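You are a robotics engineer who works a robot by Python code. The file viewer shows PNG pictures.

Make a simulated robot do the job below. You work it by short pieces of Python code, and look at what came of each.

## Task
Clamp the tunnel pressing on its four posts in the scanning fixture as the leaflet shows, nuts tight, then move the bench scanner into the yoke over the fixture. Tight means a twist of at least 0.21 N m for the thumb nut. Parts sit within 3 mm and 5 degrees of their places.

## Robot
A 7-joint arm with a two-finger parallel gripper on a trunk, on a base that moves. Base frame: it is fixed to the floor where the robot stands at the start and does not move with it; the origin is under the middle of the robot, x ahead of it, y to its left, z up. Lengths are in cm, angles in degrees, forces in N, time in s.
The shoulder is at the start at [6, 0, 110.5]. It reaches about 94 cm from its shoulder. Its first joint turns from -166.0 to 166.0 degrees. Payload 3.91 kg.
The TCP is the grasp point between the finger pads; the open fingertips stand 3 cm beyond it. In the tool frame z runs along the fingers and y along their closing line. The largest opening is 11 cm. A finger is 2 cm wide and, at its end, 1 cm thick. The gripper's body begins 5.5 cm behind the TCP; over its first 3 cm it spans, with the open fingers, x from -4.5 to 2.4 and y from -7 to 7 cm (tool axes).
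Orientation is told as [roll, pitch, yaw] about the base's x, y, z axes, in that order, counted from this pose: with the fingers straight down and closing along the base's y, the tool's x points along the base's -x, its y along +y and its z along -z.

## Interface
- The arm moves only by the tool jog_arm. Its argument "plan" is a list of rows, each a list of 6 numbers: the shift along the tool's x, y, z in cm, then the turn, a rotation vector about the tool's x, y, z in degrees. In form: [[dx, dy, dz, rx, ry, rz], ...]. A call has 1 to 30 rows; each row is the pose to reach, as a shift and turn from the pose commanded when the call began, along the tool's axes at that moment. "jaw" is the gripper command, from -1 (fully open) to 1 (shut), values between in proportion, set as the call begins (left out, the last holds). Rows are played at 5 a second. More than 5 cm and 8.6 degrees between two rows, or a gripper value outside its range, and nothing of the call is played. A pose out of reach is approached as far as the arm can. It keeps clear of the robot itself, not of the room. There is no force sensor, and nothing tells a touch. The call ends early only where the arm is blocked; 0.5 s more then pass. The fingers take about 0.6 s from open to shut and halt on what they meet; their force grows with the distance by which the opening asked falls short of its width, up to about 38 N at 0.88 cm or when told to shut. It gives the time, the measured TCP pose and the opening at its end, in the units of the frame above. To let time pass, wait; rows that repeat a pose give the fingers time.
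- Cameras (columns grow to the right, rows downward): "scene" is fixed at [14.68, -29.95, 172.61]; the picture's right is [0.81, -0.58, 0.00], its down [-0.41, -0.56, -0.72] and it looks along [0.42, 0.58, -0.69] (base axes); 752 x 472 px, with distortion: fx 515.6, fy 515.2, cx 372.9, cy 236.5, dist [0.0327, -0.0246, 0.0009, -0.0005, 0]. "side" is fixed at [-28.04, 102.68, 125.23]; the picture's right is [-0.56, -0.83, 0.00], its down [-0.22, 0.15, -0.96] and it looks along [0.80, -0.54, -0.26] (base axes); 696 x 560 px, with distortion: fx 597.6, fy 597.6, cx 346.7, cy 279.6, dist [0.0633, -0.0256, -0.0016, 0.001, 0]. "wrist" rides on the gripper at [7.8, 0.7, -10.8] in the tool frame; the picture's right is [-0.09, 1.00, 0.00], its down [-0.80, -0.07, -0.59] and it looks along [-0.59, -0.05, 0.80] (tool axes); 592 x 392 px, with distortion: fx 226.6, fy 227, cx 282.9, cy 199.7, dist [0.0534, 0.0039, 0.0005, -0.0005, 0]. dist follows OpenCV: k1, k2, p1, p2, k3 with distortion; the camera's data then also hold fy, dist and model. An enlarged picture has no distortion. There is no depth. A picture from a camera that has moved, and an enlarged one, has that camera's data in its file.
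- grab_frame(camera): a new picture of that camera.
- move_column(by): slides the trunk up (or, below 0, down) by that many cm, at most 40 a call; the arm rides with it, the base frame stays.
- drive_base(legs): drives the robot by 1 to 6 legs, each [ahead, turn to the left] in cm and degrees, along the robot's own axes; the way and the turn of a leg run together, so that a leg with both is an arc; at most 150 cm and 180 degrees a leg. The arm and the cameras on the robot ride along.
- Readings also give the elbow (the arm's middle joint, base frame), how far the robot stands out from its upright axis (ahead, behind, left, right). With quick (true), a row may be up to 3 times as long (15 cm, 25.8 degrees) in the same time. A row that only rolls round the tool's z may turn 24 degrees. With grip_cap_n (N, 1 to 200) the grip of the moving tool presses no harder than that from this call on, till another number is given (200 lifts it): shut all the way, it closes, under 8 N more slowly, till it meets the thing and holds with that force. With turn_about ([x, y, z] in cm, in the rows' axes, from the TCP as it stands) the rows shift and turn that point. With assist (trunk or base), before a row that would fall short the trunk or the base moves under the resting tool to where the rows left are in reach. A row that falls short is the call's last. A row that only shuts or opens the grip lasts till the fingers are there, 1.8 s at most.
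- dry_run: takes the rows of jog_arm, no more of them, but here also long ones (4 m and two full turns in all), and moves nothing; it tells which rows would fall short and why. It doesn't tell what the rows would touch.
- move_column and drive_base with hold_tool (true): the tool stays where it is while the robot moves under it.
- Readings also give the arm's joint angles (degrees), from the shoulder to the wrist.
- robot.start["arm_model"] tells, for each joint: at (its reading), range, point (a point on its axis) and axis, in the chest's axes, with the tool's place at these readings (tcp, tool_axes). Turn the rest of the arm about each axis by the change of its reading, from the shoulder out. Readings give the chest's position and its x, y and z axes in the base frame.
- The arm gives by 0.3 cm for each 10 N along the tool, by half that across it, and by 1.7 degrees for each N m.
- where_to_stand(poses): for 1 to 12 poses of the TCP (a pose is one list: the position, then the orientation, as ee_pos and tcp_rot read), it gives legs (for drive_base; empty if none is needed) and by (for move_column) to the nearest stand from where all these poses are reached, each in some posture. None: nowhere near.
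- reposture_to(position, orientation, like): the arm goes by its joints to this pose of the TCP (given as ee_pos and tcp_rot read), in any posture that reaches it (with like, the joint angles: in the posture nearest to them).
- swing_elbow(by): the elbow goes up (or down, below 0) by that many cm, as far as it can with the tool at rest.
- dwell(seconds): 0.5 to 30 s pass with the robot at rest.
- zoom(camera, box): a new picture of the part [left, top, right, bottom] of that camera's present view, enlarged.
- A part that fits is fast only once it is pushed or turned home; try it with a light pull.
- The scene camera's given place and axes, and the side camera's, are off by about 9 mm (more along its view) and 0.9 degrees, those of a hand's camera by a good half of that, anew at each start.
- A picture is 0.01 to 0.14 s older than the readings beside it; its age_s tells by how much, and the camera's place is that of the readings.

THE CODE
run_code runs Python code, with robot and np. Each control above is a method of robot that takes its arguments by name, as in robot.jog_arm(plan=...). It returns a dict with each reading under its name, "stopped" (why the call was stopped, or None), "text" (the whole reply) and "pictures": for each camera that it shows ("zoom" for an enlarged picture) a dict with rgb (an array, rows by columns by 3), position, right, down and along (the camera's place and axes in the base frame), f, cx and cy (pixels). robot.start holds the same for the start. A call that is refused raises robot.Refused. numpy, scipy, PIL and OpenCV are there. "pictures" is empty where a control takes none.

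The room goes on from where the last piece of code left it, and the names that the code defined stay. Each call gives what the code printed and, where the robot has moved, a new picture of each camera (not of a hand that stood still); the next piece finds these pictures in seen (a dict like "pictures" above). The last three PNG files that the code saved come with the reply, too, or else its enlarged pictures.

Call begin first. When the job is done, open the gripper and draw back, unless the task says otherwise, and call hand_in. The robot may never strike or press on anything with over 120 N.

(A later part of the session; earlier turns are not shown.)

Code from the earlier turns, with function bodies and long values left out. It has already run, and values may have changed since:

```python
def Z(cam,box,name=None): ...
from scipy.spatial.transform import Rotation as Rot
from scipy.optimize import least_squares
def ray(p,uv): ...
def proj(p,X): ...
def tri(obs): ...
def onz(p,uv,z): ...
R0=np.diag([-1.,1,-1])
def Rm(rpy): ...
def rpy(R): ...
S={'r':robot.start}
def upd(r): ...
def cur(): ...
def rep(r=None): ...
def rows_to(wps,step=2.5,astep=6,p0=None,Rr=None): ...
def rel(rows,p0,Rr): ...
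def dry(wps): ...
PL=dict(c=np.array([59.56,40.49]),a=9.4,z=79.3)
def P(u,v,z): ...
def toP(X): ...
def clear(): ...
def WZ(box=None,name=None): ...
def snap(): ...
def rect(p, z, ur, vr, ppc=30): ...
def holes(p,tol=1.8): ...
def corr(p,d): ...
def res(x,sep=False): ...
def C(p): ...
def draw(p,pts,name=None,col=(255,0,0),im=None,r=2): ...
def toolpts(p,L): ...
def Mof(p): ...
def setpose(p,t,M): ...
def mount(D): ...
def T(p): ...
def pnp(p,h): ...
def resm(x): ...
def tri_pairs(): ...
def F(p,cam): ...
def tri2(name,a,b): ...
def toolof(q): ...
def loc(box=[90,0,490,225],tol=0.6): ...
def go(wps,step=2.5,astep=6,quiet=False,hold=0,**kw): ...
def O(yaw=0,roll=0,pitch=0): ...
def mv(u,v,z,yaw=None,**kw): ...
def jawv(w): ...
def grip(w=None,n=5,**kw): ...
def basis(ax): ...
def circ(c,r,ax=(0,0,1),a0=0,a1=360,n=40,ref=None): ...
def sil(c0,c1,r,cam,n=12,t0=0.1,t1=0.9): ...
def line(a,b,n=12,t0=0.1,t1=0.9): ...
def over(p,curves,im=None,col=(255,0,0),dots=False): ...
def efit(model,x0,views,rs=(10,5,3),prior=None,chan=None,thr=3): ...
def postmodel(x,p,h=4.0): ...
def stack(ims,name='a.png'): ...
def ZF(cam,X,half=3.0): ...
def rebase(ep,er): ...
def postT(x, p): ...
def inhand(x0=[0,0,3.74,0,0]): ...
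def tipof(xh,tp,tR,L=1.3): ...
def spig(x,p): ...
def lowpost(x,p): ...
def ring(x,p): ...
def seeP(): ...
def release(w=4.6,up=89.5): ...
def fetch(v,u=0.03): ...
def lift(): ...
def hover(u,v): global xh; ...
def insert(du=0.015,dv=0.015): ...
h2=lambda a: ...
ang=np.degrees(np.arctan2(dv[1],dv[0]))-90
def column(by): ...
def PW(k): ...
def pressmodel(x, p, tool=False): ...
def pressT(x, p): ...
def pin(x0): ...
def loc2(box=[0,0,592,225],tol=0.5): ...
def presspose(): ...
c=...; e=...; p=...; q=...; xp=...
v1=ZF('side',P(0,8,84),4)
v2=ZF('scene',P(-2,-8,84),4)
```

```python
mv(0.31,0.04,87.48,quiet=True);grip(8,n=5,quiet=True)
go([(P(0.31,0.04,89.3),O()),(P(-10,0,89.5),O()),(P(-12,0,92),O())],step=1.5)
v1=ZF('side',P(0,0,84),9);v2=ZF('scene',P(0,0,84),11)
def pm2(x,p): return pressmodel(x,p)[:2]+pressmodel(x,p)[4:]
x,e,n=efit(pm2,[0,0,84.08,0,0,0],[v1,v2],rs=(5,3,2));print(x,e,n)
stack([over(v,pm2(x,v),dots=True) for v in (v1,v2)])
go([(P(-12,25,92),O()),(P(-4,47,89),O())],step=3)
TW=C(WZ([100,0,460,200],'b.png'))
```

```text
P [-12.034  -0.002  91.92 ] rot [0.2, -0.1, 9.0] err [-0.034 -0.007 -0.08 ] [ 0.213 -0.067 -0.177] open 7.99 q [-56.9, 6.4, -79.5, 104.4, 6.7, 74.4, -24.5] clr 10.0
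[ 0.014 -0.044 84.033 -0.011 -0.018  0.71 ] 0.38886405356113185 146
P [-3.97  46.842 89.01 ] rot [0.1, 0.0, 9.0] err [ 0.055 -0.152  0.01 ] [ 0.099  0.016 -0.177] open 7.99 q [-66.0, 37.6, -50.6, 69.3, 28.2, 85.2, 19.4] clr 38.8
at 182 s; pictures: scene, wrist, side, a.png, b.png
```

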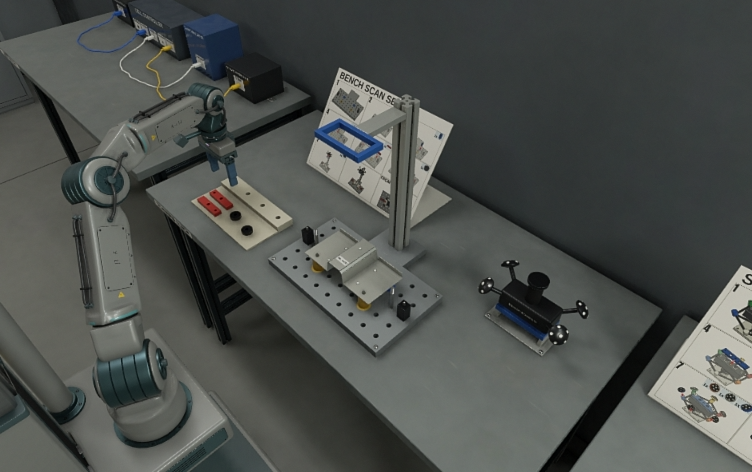

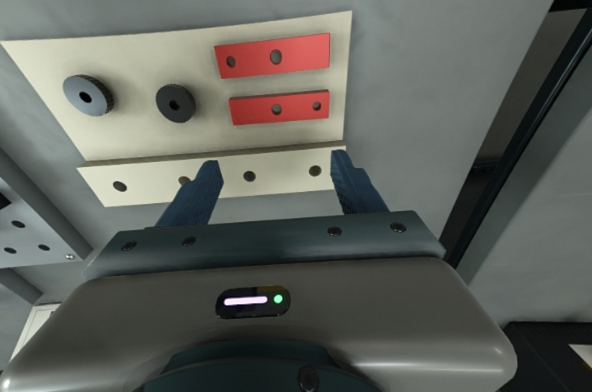

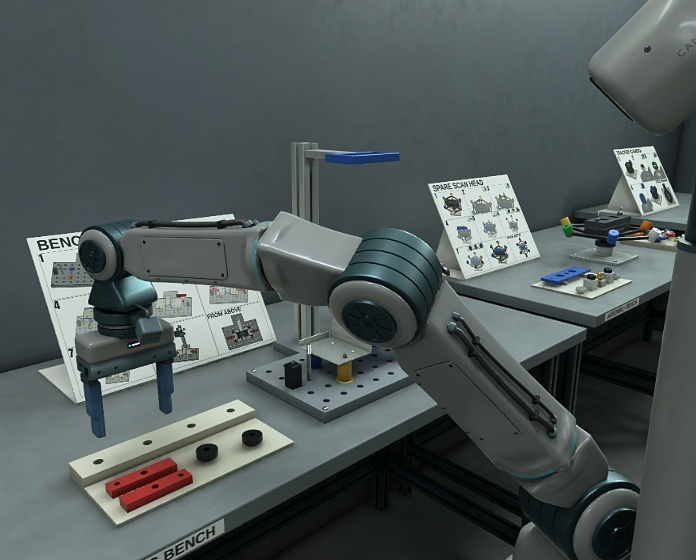

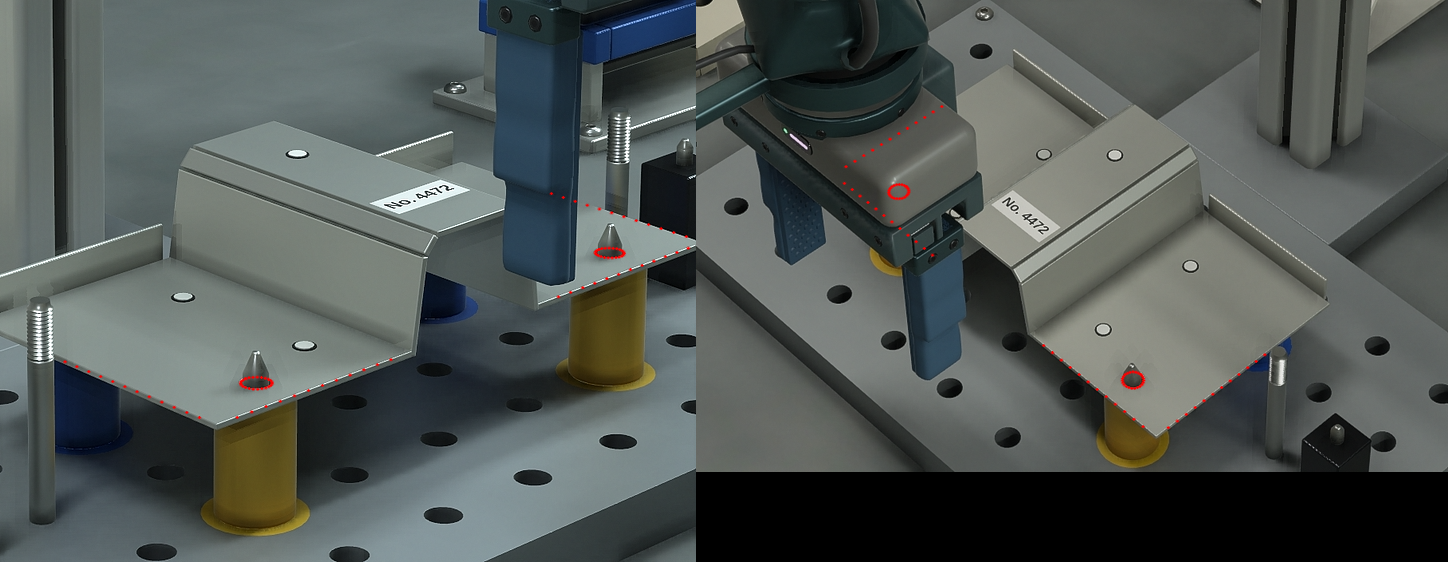

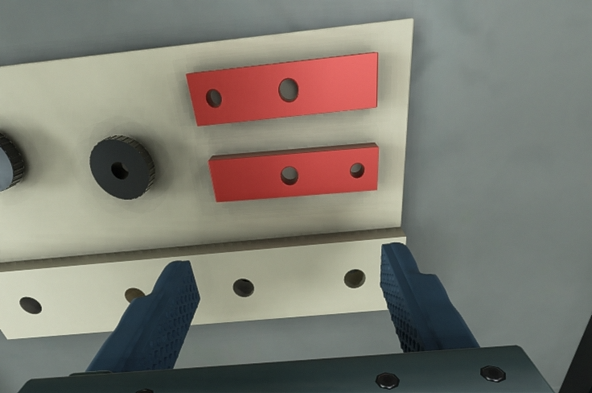

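```python
ST=ZF('side',P(-8.3,47,79),4.5);SC=ZF('scene',P(-8.3,47,79),4.5)
def strapcurves(f,g,cam=None,full=True):
    w,l1,l2,r1,r2,dh=g
    cs=[f(circ([0,0,0],r1,n=24)),f(circ([0,dh,0],r2,n=20))]
    cs+=[f(line([s*w/2,-l1,0],[s*w/2,l2,0],n=16)) for s in (1,-1)]+[f(line([-w/2,l,0],[w/2,l,0],n=8)) for l in (-l1,l2)]
    return cs
def strapW(x,p,g=None):
    R=Rot.from_euler('z',x[3]+PL['a'],degrees=True).as_matrix();c=P(*x[:3])
    return strapcurves(lambda a:c+np.array(a,float)@R.T,x[4:10] if g is None else g)
g0=[2.2,4.4,4.6,0.5,0.36,3.6]
xs1,e,n=efit(strapW,[-6.43,47.15,79.72,-1.2]+g0,[ST,SC],rs=(12,5,3));print(xs1,e,n)
xs2,e,n=efit(strapW,[-10.27,47.55,79.72,179.7]+g0,[ST,SC],rs=(12,5,3));print(xs2,e,n)
stack([over(v,strapW(xs1,v)+strapW(xs2,v),dots=True) for v in (ST,SC)])
stack([ZF('side',P(0,15,84.5),2.8)['rgb'],ZF('scene',P(0,15,84.5),2.8)['rgb'],ZF('scene',P(0,-15,84.5),2.8)['rgb']],'b.png')
```

```text
[-6.396 47.091 79.663 -0.996  2.178  4.171  4.684  0.466  0.367  3.598] 0.24426311900738917 175
[-10.278  47.47   79.665 179.979   2.177   4.48    4.703   0.468   0.369   3.602] 0.30059982460083334 175
at 182 s; pictures: a.png, b.png
```

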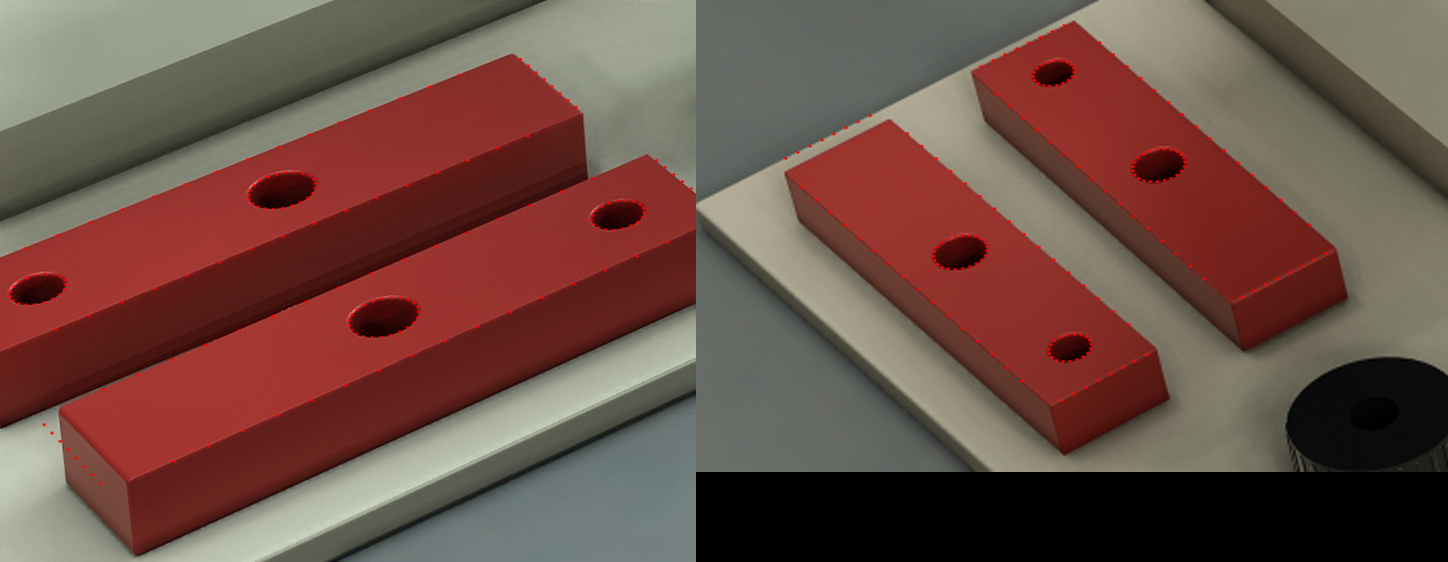

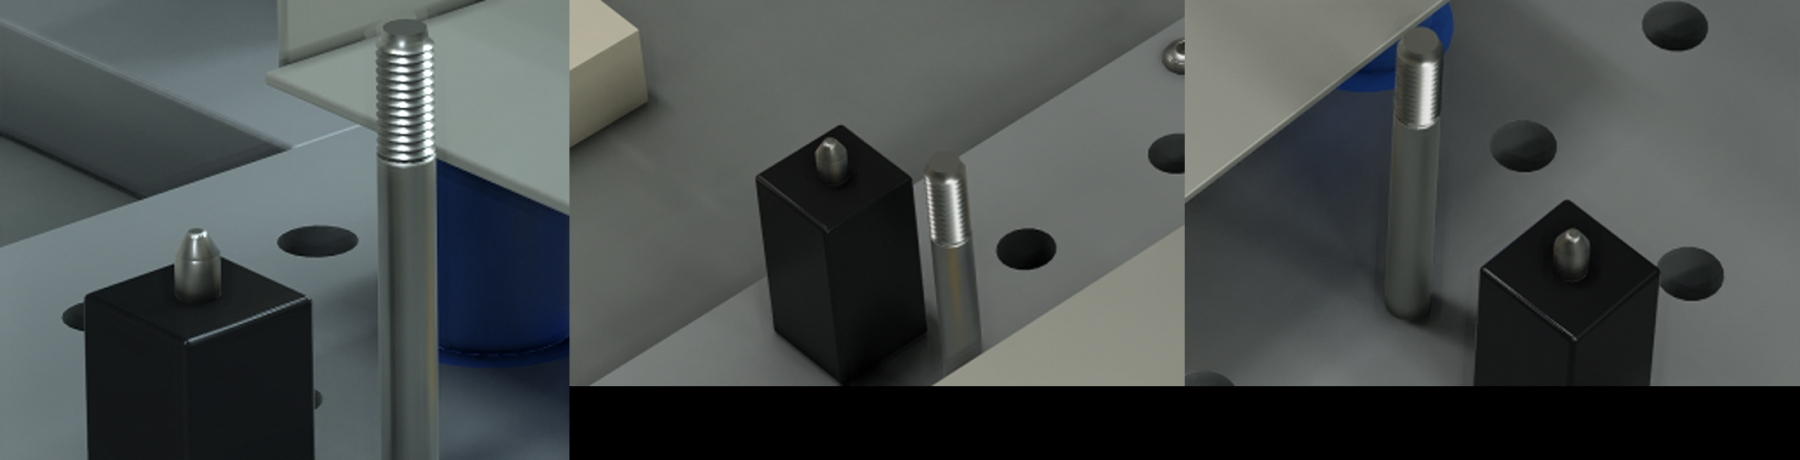

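```python
def zbelow(p,top,bot,ztop):
    X=onz(p,top,ztop);return least_squares(lambda z:proj(p,[X[0],X[1],z[0]])-bot,[ztop-1]).x[0]
print(zbelow(ST,(129,482),(136,553),79.665),zbelow(SC,(1050-696,403),(1062-696,453),79.665))
G=[2.18,4.18,4.7,0.466,0.367,3.6]
y1=-90+xs1[3]
mv(-6.4,47.3,86,y1,astep=7,jaw=jawv(2.9),hold=1)
pw=C(WZ([200,40,360,200]))
x,e,n=efit(lambda x,p:strapW(x,p,G),xs1[:4],[pw],rs=(12,5,3),prior=[1,1,0.02,3]);print(x,e,n,'tool',toP(toolof(pw)[0]),rpy(toolof(pw)[1])-[0,0,PL['a']])
stack([over(pw,strapW(x,pw,G),dots=True),ZF('side',P(-7,47,81),4.5)['rgb']])
```

```text
78.56940760476766 78.49524625182585
P [-6.313 47.261 86.08 ] rot [0.1, -0.1, -81.8] err [ 0.092 -0.025  0.08 ] [-0.085 -0.113  0.019] open 2.94 q [-77.7, 44.2, -69.1, 77.4, 40.8, 85.1, 102.2] clr 42.0
[-6.458 47.172 79.614 -0.909] 0.2656765317623464 96 tool [-6.276 47.369 86.04 ] [  0.095  -0.068 -91.04 ]
at 186 s; pictures: scene, wrist, side, a.png
```

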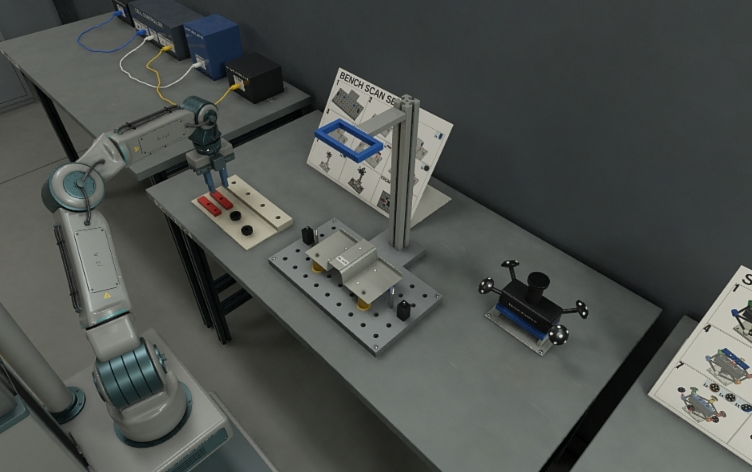

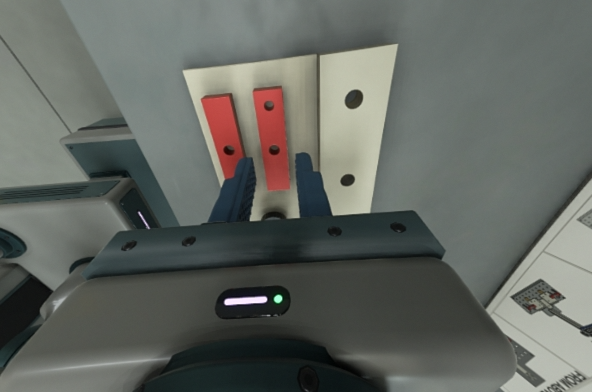

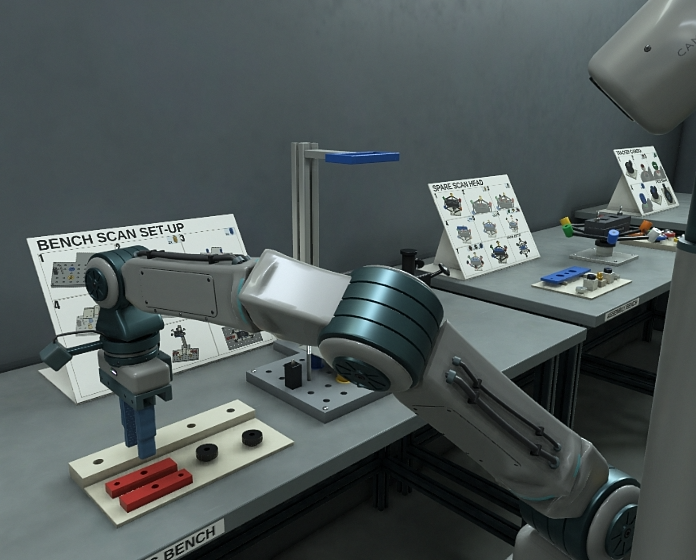

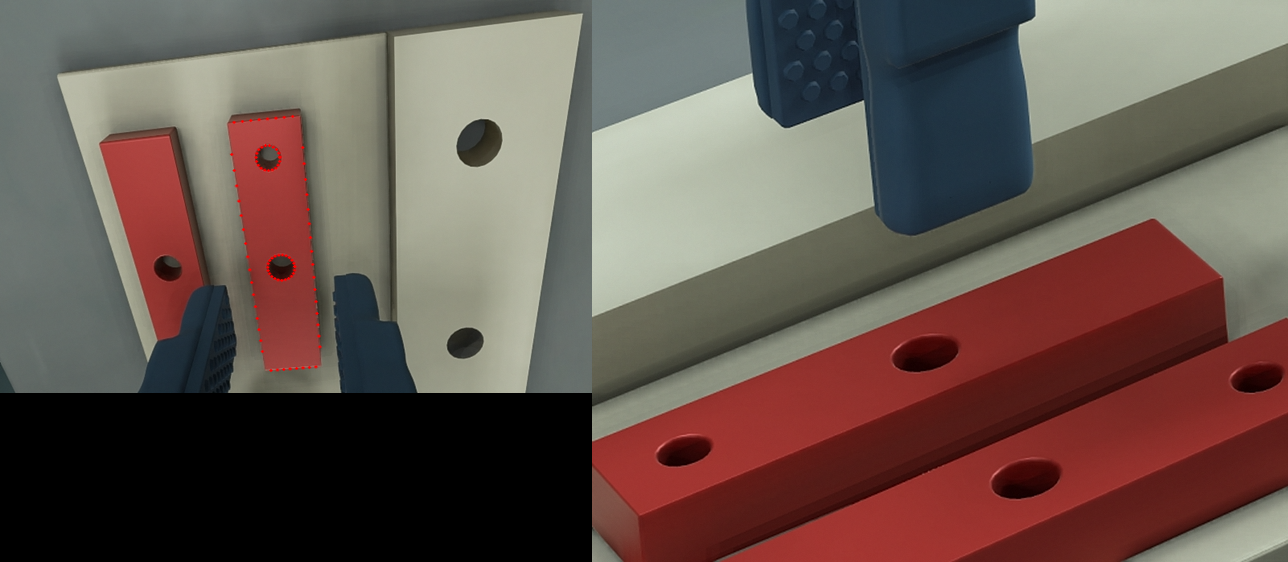

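```python
def strap_rel(x0):
    pw=C(WZ([200,60,360,200]))
    x,e,n=efit(lambda x,p:strapW(x,p,G),x0[:4],[pw],rs=(12,5,3),prior=[1,1,0.05,3]);t=toP(toolof(pw)[0])
    print('strap-tool',x[:3]-t,'yaw',x[3],rpy(toolof(pw)[1])[2]-PL['a'],round(e,2),n);return x,x[:3]-t,pw
mv(-6.57,47.3,83.2,step=1);x,d,pw=strap_rel(xs1)
c=toP(S['cmd'][0]);mv(c[0]+d[0],c[1],83.0,quiet=True);mv(c[0]+d[0],c[1],81.72,step=0.4);x,d,pw=strap_rel(xs1)
stack([over(pw,strapW(x,pw,G),dots=True),ZF('side',P(-7,47,80),3.5)['rgb']])
```

```text
P [-6.525 47.204 83.19 ] rot [0.1, -0.1, -81.7] err [ 0.06  -0.088 -0.01 ] [-0.085 -0.113  0.119] open 2.94 q [-78.8, 45.8, -69.2, 81.2, 42.6, 81.7, 100.4] clr 42.9
strap-tool [ 0.032 -0.174 -3.576] yaw -0.8655301025458354 -90.88324978781854 0.29 87
P [-6.416 47.318 81.74 ] rot [0.1, -0.1, -81.8] err [0.118 0.037 0.02 ] [-0.085 -0.113  0.019] open 2.94 q [-78.8, 46.5, -68.4, 82.5, 43.1, 80.0, 100.0] clr 43.4
strap-tool [-0.012 -0.224 -2.073] yaw -0.9782644493049685 -91.01196803964886 0.45 82
at 188 s; pictures: scene, wrist, side, a.png
```

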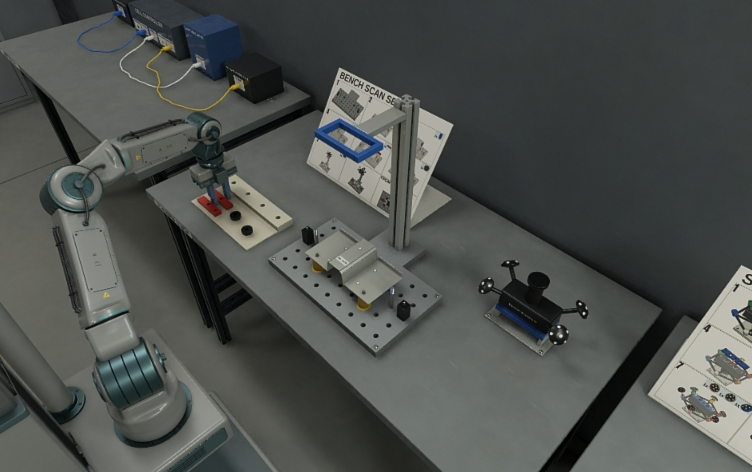

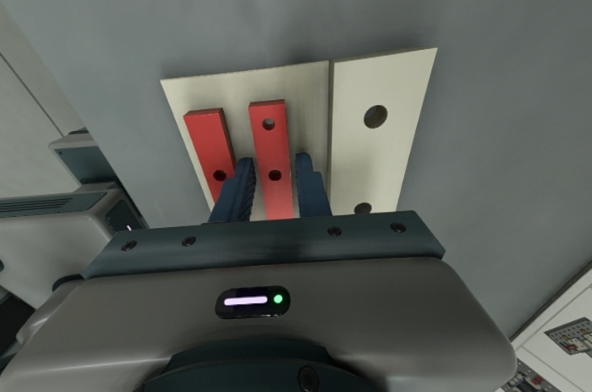

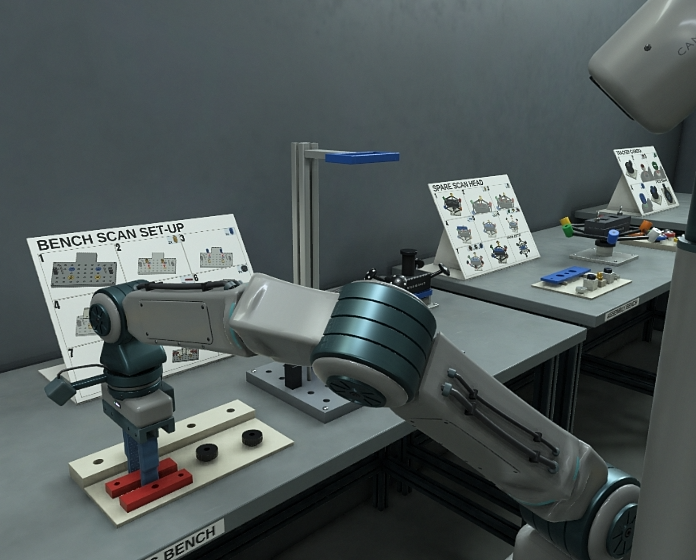

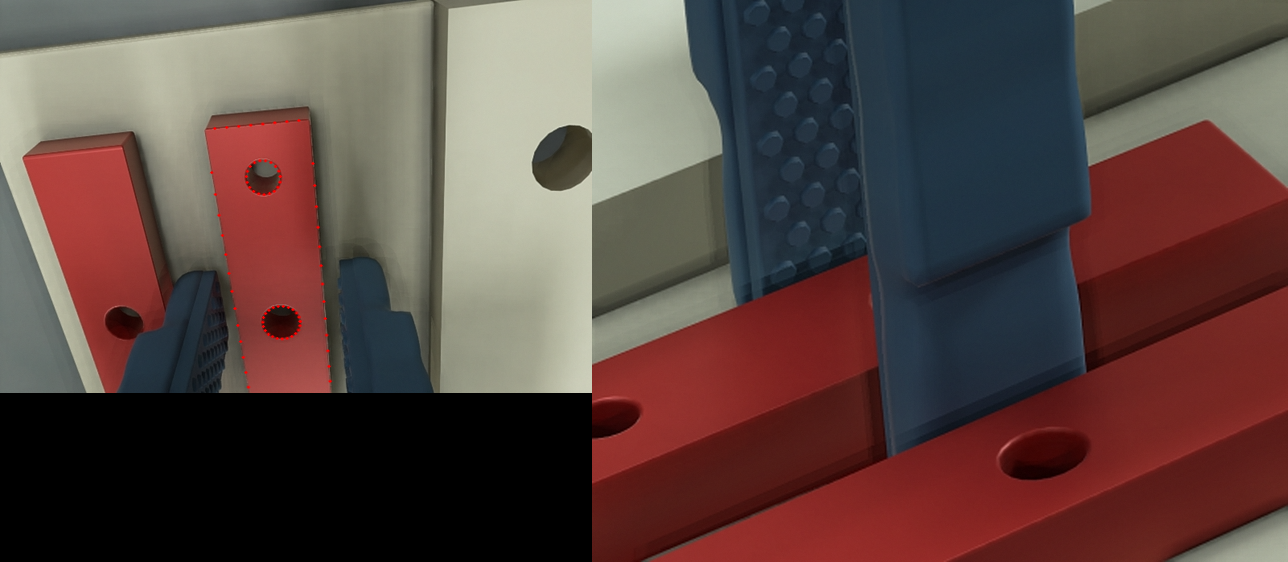

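```python
grip(n=6,grip_cap_n=30)
c=toP(S['cmd'][0]);mv(c[0],c[1],85,step=0.8,quiet=True)
def strapR(x): return R0@Rot.from_euler('z',90,degrees=True).as_matrix()@Rot.from_euler('xyz',[x[4],x[5],x[3]],degrees=True).as_matrix()
def strapT(x,p):
    R=strapR(x);c=np.array(x[:3]);f=lambda a:c+np.array(a,float)@R.T
    w,l1,l2,r1,r2,dh=G
    return [f(circ([0,0,0],r1,n=24)),f(circ([0,dh,0],r2,n=20))]+[f(line([s*w/2,1.8,0],[s*w/2,l2,0],n=12)) for s in (1,-1)]+[f(line([-w/2,l2,0],[w/2,l2,0],n=10))]
def sin_(x0):
    p=T(WZ([215,90,335,195]));x,e,n=efit(strapT,x0,[p],rs=(10,4,2),prior=[1,1,0.05,3,1,0.3]);print('strap in hand',x,round(e,2),n);return x,p
xs,p=sin_([-0.22,0,2.05,0,0,0])
go([(P(-6,44,90),O(-90)),(P(-3,25,91),O(-90)),(P(0,13.22,91),O(-90)),(P(0,13.22,90.5),O(-90))],step=2.5,hold=1)
xs,p=sin_(xs)
def strappose(sg):
    q,hh=loc2([60,0,520,220]);tp,tR=toolof(q);R=tR@strapR(xs);c=tp+tR@xs[:3]
    a=toP(c+R@[0,0,-1.2]);b=toP(c+R@[0,3.6,-1.2]);print(len(hh),'tool',toP(tp),'cmd',toP(S['cmd'][0]),'holes(bottom)',a,b)
    return a,b,q,(c,R)
a,b,q,cR=strappose(1)
def sview(cR,v):
    c,R=cR;return over(v,strapcurves(lambda a:c+np.array(a,float)@R.T,G)+[circ(P(0,np.sign(toP(c)[1])*13,86.8),0.3,n=12)],dots=True)
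stack([over(p,strapT(xs,p),dots=True),sview(cR,ZF('side',P(0,14,87),3.5)),sview(cR,ZF('scene',P(0,14,87),3.5))])
```

```text
P [-6.424 47.329 81.74 ] rot [0.1, -0.1, -81.8] err [0.108 0.047 0.02 ] [-0.085 -0.113  0.019] open 2.15 q [-78.8, 46.5, -68.4, 82.4, 43.1, 80.0, 100.0] clr 43.4
strap in hand [-0.201 -0.013  2.087 -0.321  0.814  0.021] 0.38 80
P [ 0.066 13.197 90.48 ] rot [0.1, 0.0, -80.8] err [ 0.068 -0.012 -0.02 ] [ 0.016 -0.099  0.023] open 2.15 q [-49.2, 32.9, -72.5, 86.6, 31.5, 83.5, 65.6] clr 9.5
strap in hand [-0.207 -0.01   2.106 -0.127  0.519  0.029] 0.24 84
11 tool [ 0.153 13.209 90.528] cmd [-0.   13.22 90.5 ] holes(bottom) [ 0.147 13.01  87.222] [ 0.162 16.61  87.252]
at 196 s; pictures: scene, wrist, side, a.png
```

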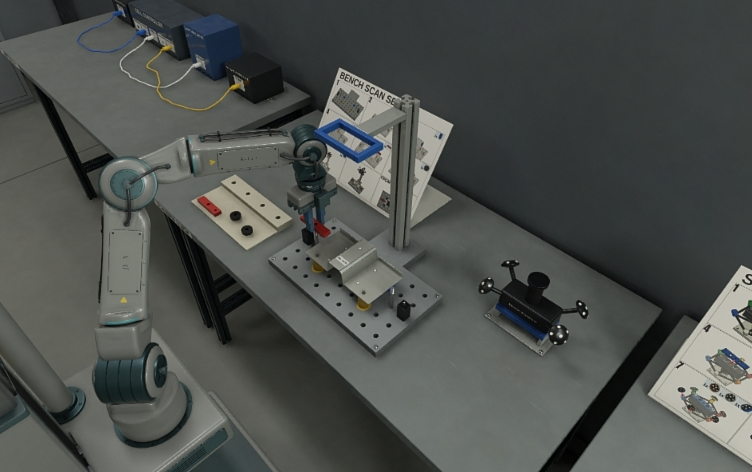

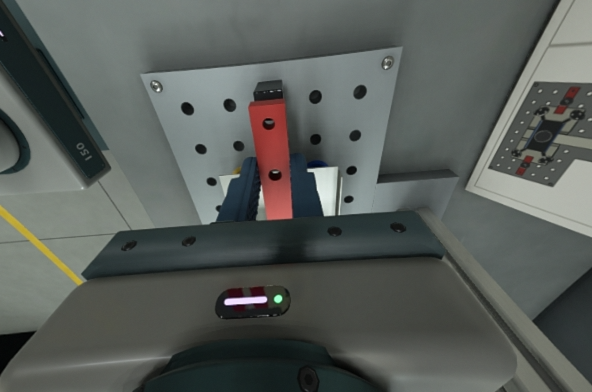

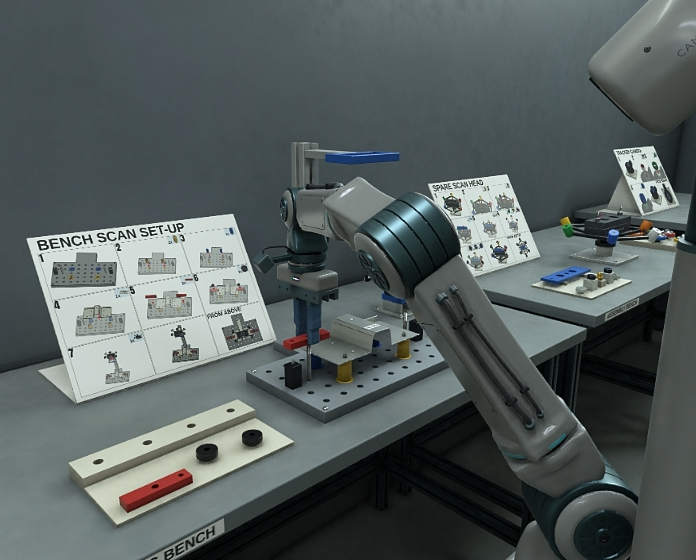

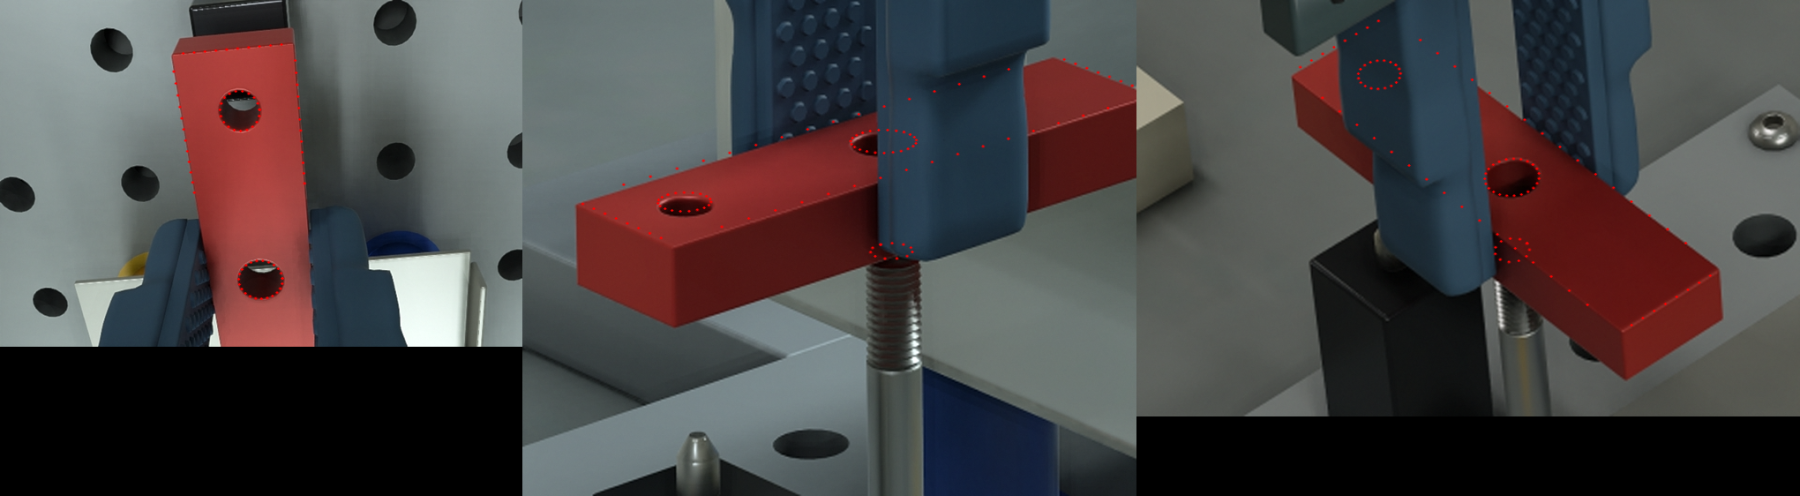

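```python
def strap_down(sg,yaw):
    global xs
    for i in range(3):
        a,b,q,cR=strappose(sg);dd=np.array([0,13*sg])-a[:2];dy=np.degrees((b[0]-a[0])/3.6)*sg
        if np.abs(dd).max()<0.035 and abs(dy)<0.4: break
        c=toP(S['cmd'][0]);yaw+=dy*0.8;mv(c[0]+0.8*dd[0],c[1]+0.8*dd[1],c[2]-0.07,yaw,quiet=True)
    c=toP(S['cmd'][0])
    for z in (89.9,89.5,88.8,88.2,87.8,87.45,87.25):
        mv(c[0],c[1],z,step=0.3,quiet=True);xs,p=sin_(xs);a,b,q,cR=strappose(sg)
        if z>87.5 and (toolof(q)[0][2]-z>0.15 or abs(xs[4])>2): print('RESISTS');break
    stack([over(p,strapT(xs,p),dots=True),ZF('side',P(0,14*sg,85),3.5)['rgb'],ZF('scene',P(0,14*sg,85),3.5)['rgb']])
strap_down(1,-90)
```

```text
11 tool [ 0.153 13.21  90.528] cmd [-0.   13.22 90.5 ] holes(bottom) [ 0.147 13.011 87.222] [ 0.161 16.611 87.251]
11 tool [-0.018 13.21  90.461] cmd [-0.117 13.211 90.43 ] holes(bottom) [-0.024 13.007 87.154] [-0.007 16.607 87.18 ]
strap in hand [-0.209 -0.011  2.11  -0.14   0.463  0.046] 0.24 84
11 tool [-0.01  13.211 89.914] cmd [-0.117 13.211 89.9  ] holes(bottom) [-0.013 13.006 86.605] [ 0.004 16.606 86.628]
strap in hand [-0.209 -0.009  2.113 -0.123  0.539  0.063] 0.25 84
11 tool [ 0.015 13.24  89.501] cmd [-0.117 13.211 89.5  ] holes(bottom) [ 0.01  13.04  86.188] [ 0.026 16.639 86.218]
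strap in hand [-0.207  0.019  2.094  0.322  0.377  0.039] 0.3 80
11 tool [ 0.04  13.161 88.746] cmd [-0.117 13.211 88.8  ] holes(bottom) [ 0.066 12.956 85.453] [ 0.056 16.556 85.47 ]
strap in hand [-0.205  0.02   2.084  0.321  0.31   0.016] 0.29 76
11 tool [ 0.044 13.185 88.16 ] cmd [-0.117 13.211 88.2  ] holes(bottom) [ 0.069 12.977 84.876] [ 0.058 16.577 84.886]
strap in hand [-0.204  0.021  2.062  0.318  0.101  0.008] 0.29 79
10 tool [ 0.074 13.209 87.792] cmd [-0.117 13.211 87.8  ] holes(bottom) [ 0.096 13.    84.53 ] [ 0.085 16.6   84.529]
strap in hand [-0.182 -0.003  2.071 -0.235  1.379  0.012] 0.29 83
10 tool [-0.043 13.202 87.449] cmd [-0.117 13.211 87.45 ] holes(bottom) [-0.039 13.047 84.178] [-0.014 16.646 84.263]
strap in hand [-0.184 -0.004  2.078 -0.24   1.384  0.025] 0.25 81
10 tool [-0.041 13.203 87.445] cmd [-0.117 13.211 87.25 ] holes(bottom) [-0.041 13.046 84.168] [-0.015 16.645 84.251]
at 201 s; pictures: scene, wrist, side, a.png
```

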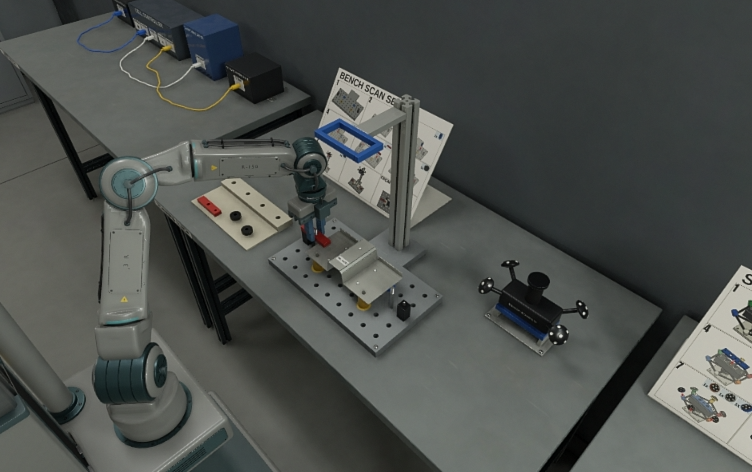

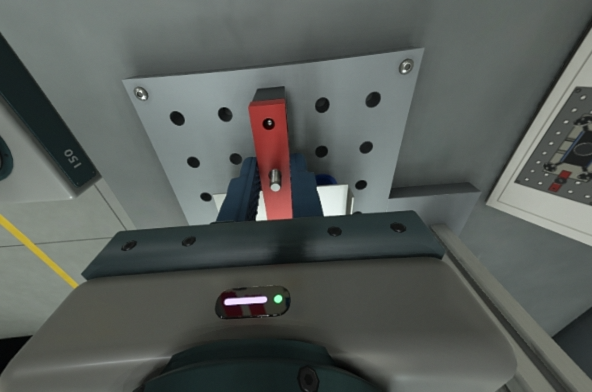

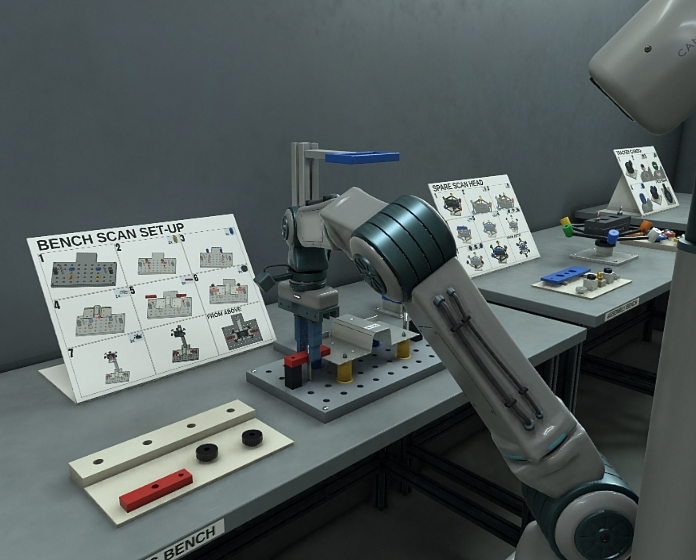

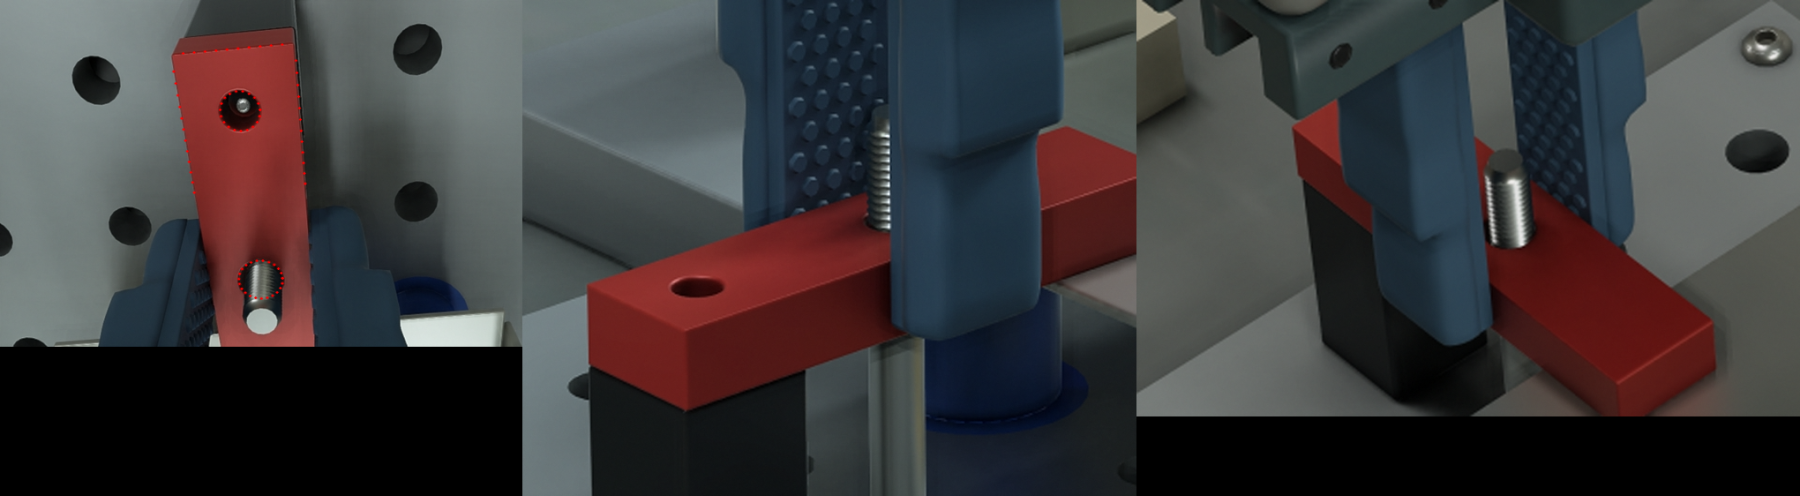

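```python
c=toP(S['cmd'][0]);mv(c[0],c[1],87.4,quiet=True);grip(3.6,n=4,quiet=True);mv(c[0],c[1],91,step=1.2)
go([(P(-8,22,91),O(-70)),(P(-10,36,90),O(20)),(P(-10.3,47.25,86),O(90))],step=2.5,astep=7,jaw=jawv(3.6))
x,d,pw=strap_rel(xs2)
c=toP(S['cmd'][0]);mv(c[0]+d[0],c[1]+d[1]-0.22,83.2,step=1);x,d,pw=strap_rel(xs2)
c=toP(S['cmd'][0]);mv(c[0]+d[0],c[1],81.72,step=0.4);x,d,pw=strap_rel(xs2)
stack([over(pw,strapW(x,pw,G),dots=True),ZF('side',P(-10,47,80),3.5)['rgb']])
```

```text
P [-0.123 13.035 91.06 ] rot [0.1, 0.0, -80.9] err [ 0.023 -0.175  0.06 ] [ 0.016 -0.099 -0.266] open 3.55 q [-49.4, 32.6, -73.0, 86.1, 31.2, 84.2, 65.7] clr 9.0
P [-10.04   47.265  86.03 ] rot [0.0, 0.3, 99.3] err [0.254 0.056 0.03 ] [-0.296 -0.048  0.123] open 3.55 q [-65.7, 26.6, -33.9, 84.6, 14.9, 73.5, -60.0] clr 39.5
strap-tool [-0.247  0.345 -6.343] yaw 180.0567598152168 90.07153518812822 0.23 96
P [-10.407  47.314  83.25 ] rot [0.1, 0.3, 99.1] err [ 0.147 -0.038  0.05 ] [-0.312  0.051 -0.077] open 3.55 q [-65.7, 27.3, -32.9, 88.0, 15.4, 69.3, -60.0] clr 40.0
strap-tool [ 0.055  0.272 -3.565] yaw 180.06862857375398 89.90781669363315 0.23 86
P [-10.323  47.27   81.69 ] rot [0.1, 0.3, 99.1] err [ 0.183 -0.077 -0.03 ] [-0.312  0.051 -0.077] open 3.55 q [-65.3, 28.1, -32.4, 89.4, 15.8, 67.3, -60.4] clr 40.2
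strap-tool [-0.031  0.309 -2.061] yaw 179.9815848540693 89.80551976397783 0.27 82
at 212 s; pictures: scene, wrist, side, a.png
```

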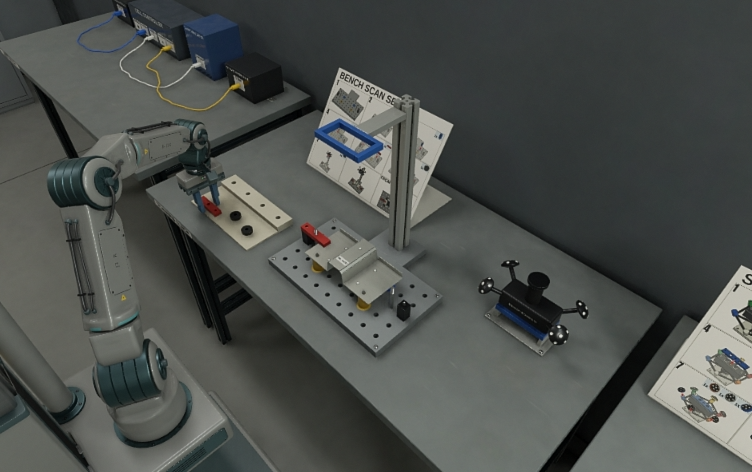

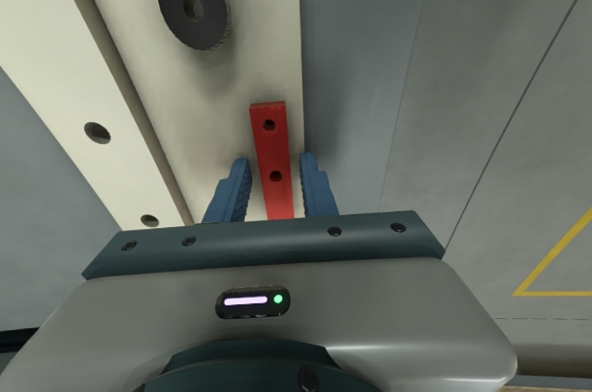

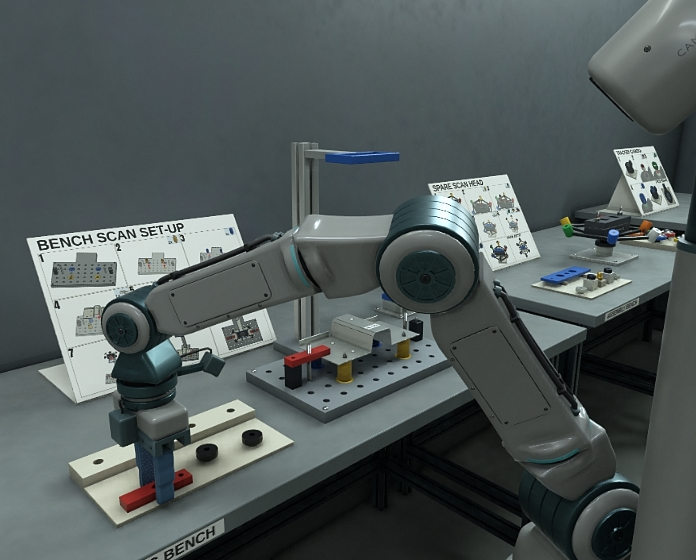

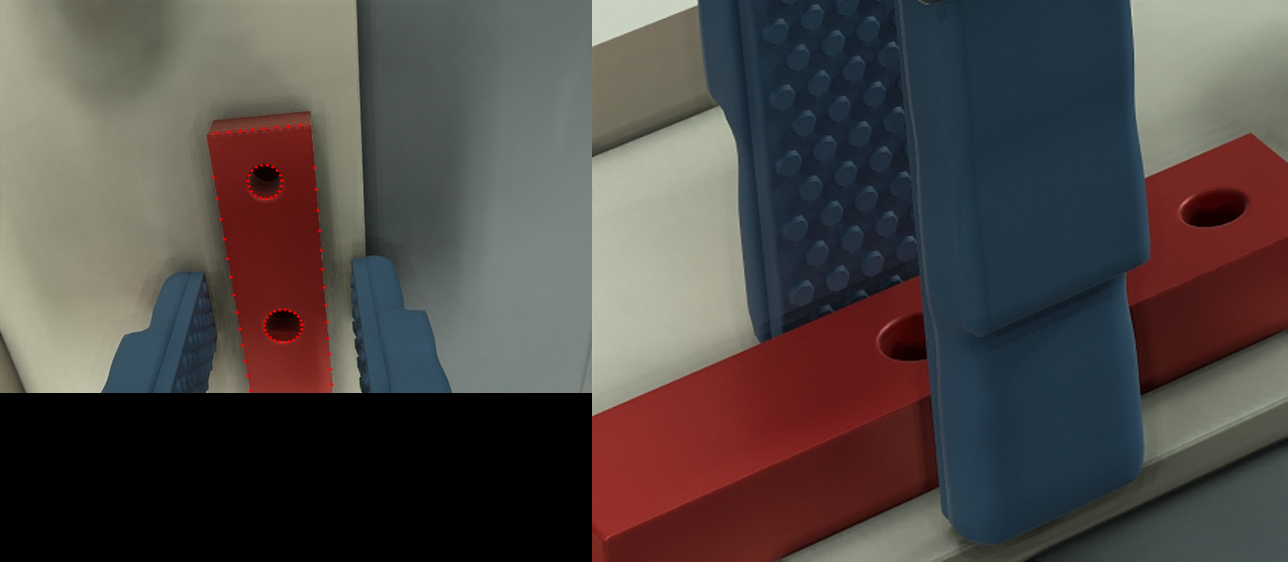

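```python
grip(n=6,grip_cap_n=30)
c=toP(S['cmd'][0]);mv(c[0],c[1],85,step=0.8,quiet=True)
go([(P(-11,40,90),O(90)),(P(-11.5,10,90.7),O(90)),(P(-11.5,-13.3,90.7),O(90)),(P(-0.1,-13.3,90.7),O(90)),(P(-0.1,-13.3,90.5),O(90))],step=2.5,hold=1)
xs,p=sin_([-0.3,0,2.08,0,0,0])
a,b,q,cR=strappose(-1)
stack([over(p,strapT(xs,p),dots=True),sview(cR,ZF('side',P(0,-14,87),3.5)),sview(cR,ZF('scene',P(0,-14,87),3.5))])
```

```text
P [-10.402  47.283  81.77 ] rot [-0.2, -0.1, 99.2] err [ 0.103 -0.077  0.05 ] [ 0.131 -0.181  0.023] open 2.15 q [-66.5, 28.1, -34.0, 89.9, 16.6, 66.9, -61.0] clr 40.4
P [ -0.154 -13.368  90.41 ] rot [0.0, 0.0, 99.1] err [-0.042 -0.075 -0.09 ] [ 0.     0.    -0.077] open 2.15 q [-4.2, 35.0, -52.8, 72.0, 27.2, 85.5, -135.5] clr 7.2
strap in hand [-0.255  0.003  1.99  -0.013  1.372  0.033] 0.44 84
11 tool [  0.032 -13.443  90.407] cmd [ -0.1 -13.3  90.5] holes(bottom) [  0.024 -13.222  87.217] [  0.017 -16.821  87.308]
at 223 s; pictures: scene, wrist, side, a.png
```

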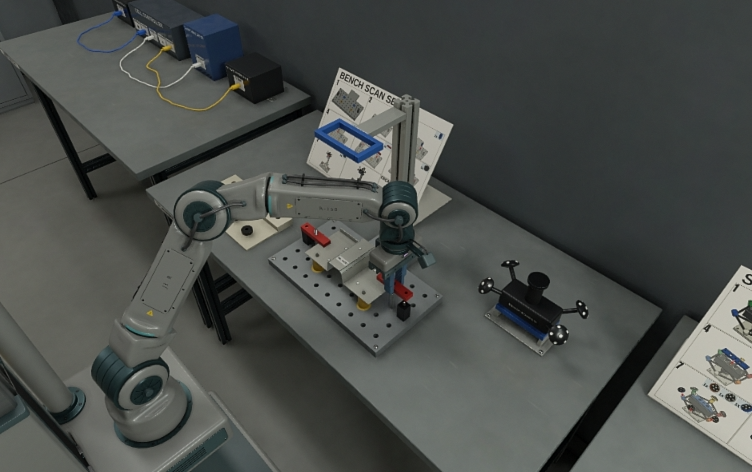

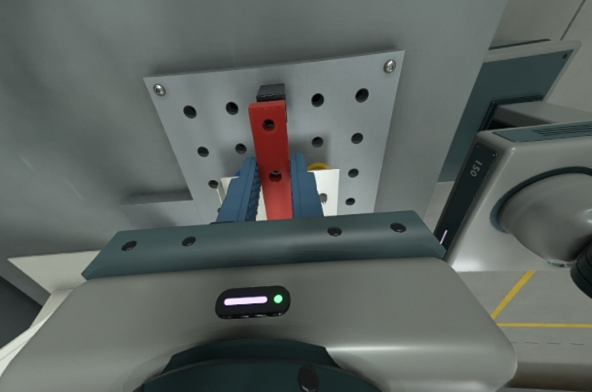

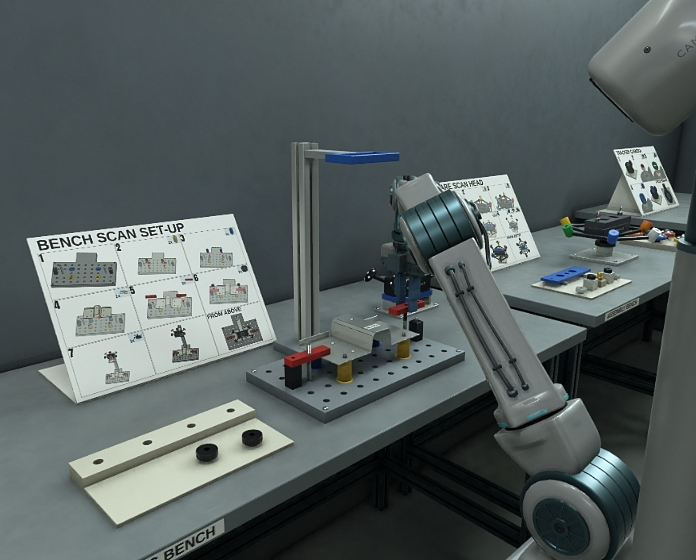

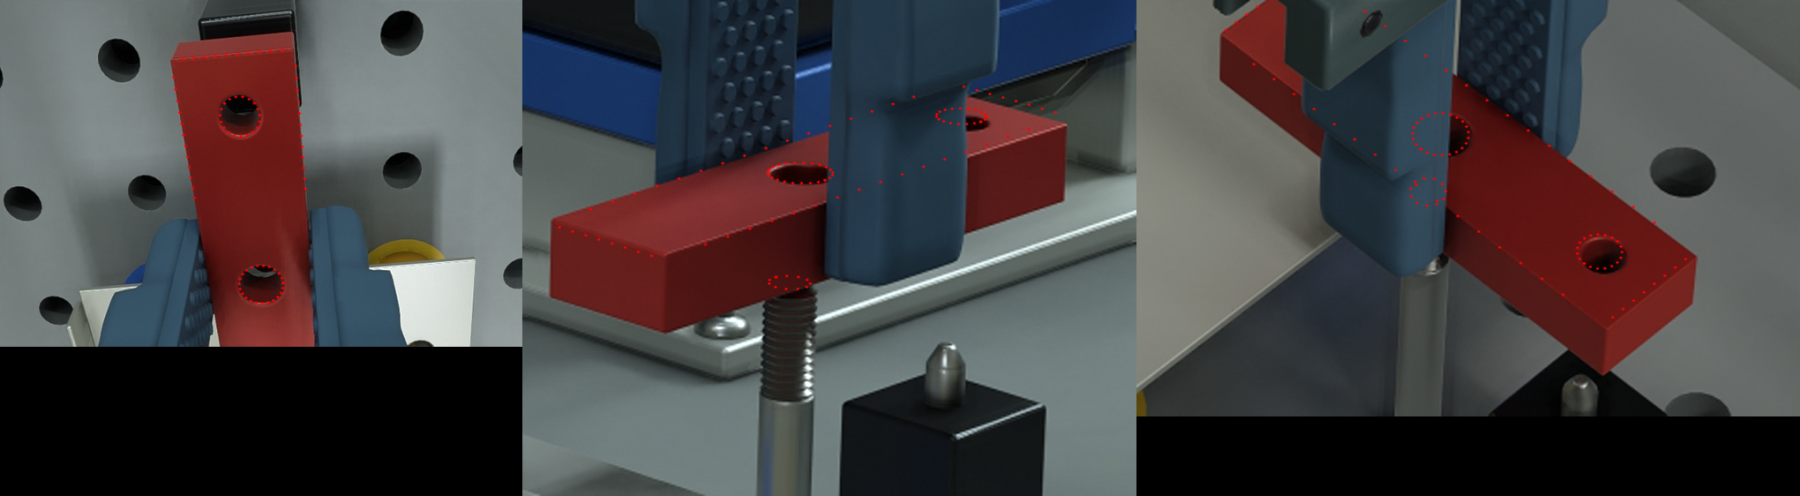

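```python
def sin_(x0):
    x0=np.array(x0,float);x0[2]=2.06;x0[4]=0;x0[5]=0
    p=T(WZ([215,90,335,195]));x,e,n=efit(strapT,x0,[p],rs=(10,4,2),prior=[1,1,0.01,3,0.1,0.1]);print('strap in hand',x,round(e,2),n);return x,p
xs,p=sin_(xs)
strap_down(-1,90)
```

```text
strap in hand [-0.297 -0.001  2.059  0.266  0.025  0.005] 0.5 82
9 tool [  0.029 -13.446  90.407] cmd [ -0.1 -13.3  90.5] holes(bottom) [  0.026 -13.154  87.148] [  0.036 -16.754  87.155]
9 tool [ -0.019 -13.358  90.366] cmd [ -0.121 -13.177  90.43 ] holes(bottom) [ -0.021 -13.064  87.107] [ -0.014 -16.664  87.111]
11 tool [ -0.031 -13.218  90.329] cmd [ -0.104 -13.126  90.36 ] holes(bottom) [ -0.033 -12.926  87.07 ] [ -0.024 -16.526  87.076]
strap in hand [-0.295 -0.007  2.059  0.109  0.025  0.008] 0.44 83
9 tool [  0.006 -13.309  89.798] cmd [ -0.077 -13.185  89.9  ] holes(bottom) [  0.01  -13.012  86.54 ] [ -0.023 -16.612  86.539]
strap in hand [-0.294 -0.008  2.059  0.117  0.035  0.008] 0.46 84
9 tool [  0.025 -13.306  89.485] cmd [ -0.077 -13.185  89.5  ] holes(bottom) [  0.029 -13.014  86.226] [ -0.002 -16.614  86.229]
strap in hand [-0.274  0.009  1.954  0.231  0.001  0.005] 0.39 81
9 tool [ -0.034 -13.317  88.714] cmd [ -0.077 -13.185  88.8  ] holes(bottom) [ -0.048 -13.04   85.56 ] [ -0.075 -16.64   85.556]
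strap in hand [-0.27   0.019  1.936  0.367 -0.001  0.003] 0.43 78
8 tool [ -0.012 -13.309  88.327] cmd [ -0.077 -13.185  88.2  ] holes(bottom) [ -0.025 -13.038  85.192] [ -0.043 -16.638  85.191]
strap in hand [-0.276  0.015  1.967  0.335  0.007  0.004] 0.46 78
8 tool [ -0.021 -13.307  88.323] cmd [ -0.077 -13.185  87.8  ] holes(bottom) [ -0.022 -13.032  85.155] [ -0.041 -16.632  85.157]
RESISTS
at 228 s; pictures: scene, wrist, side, a.png
```

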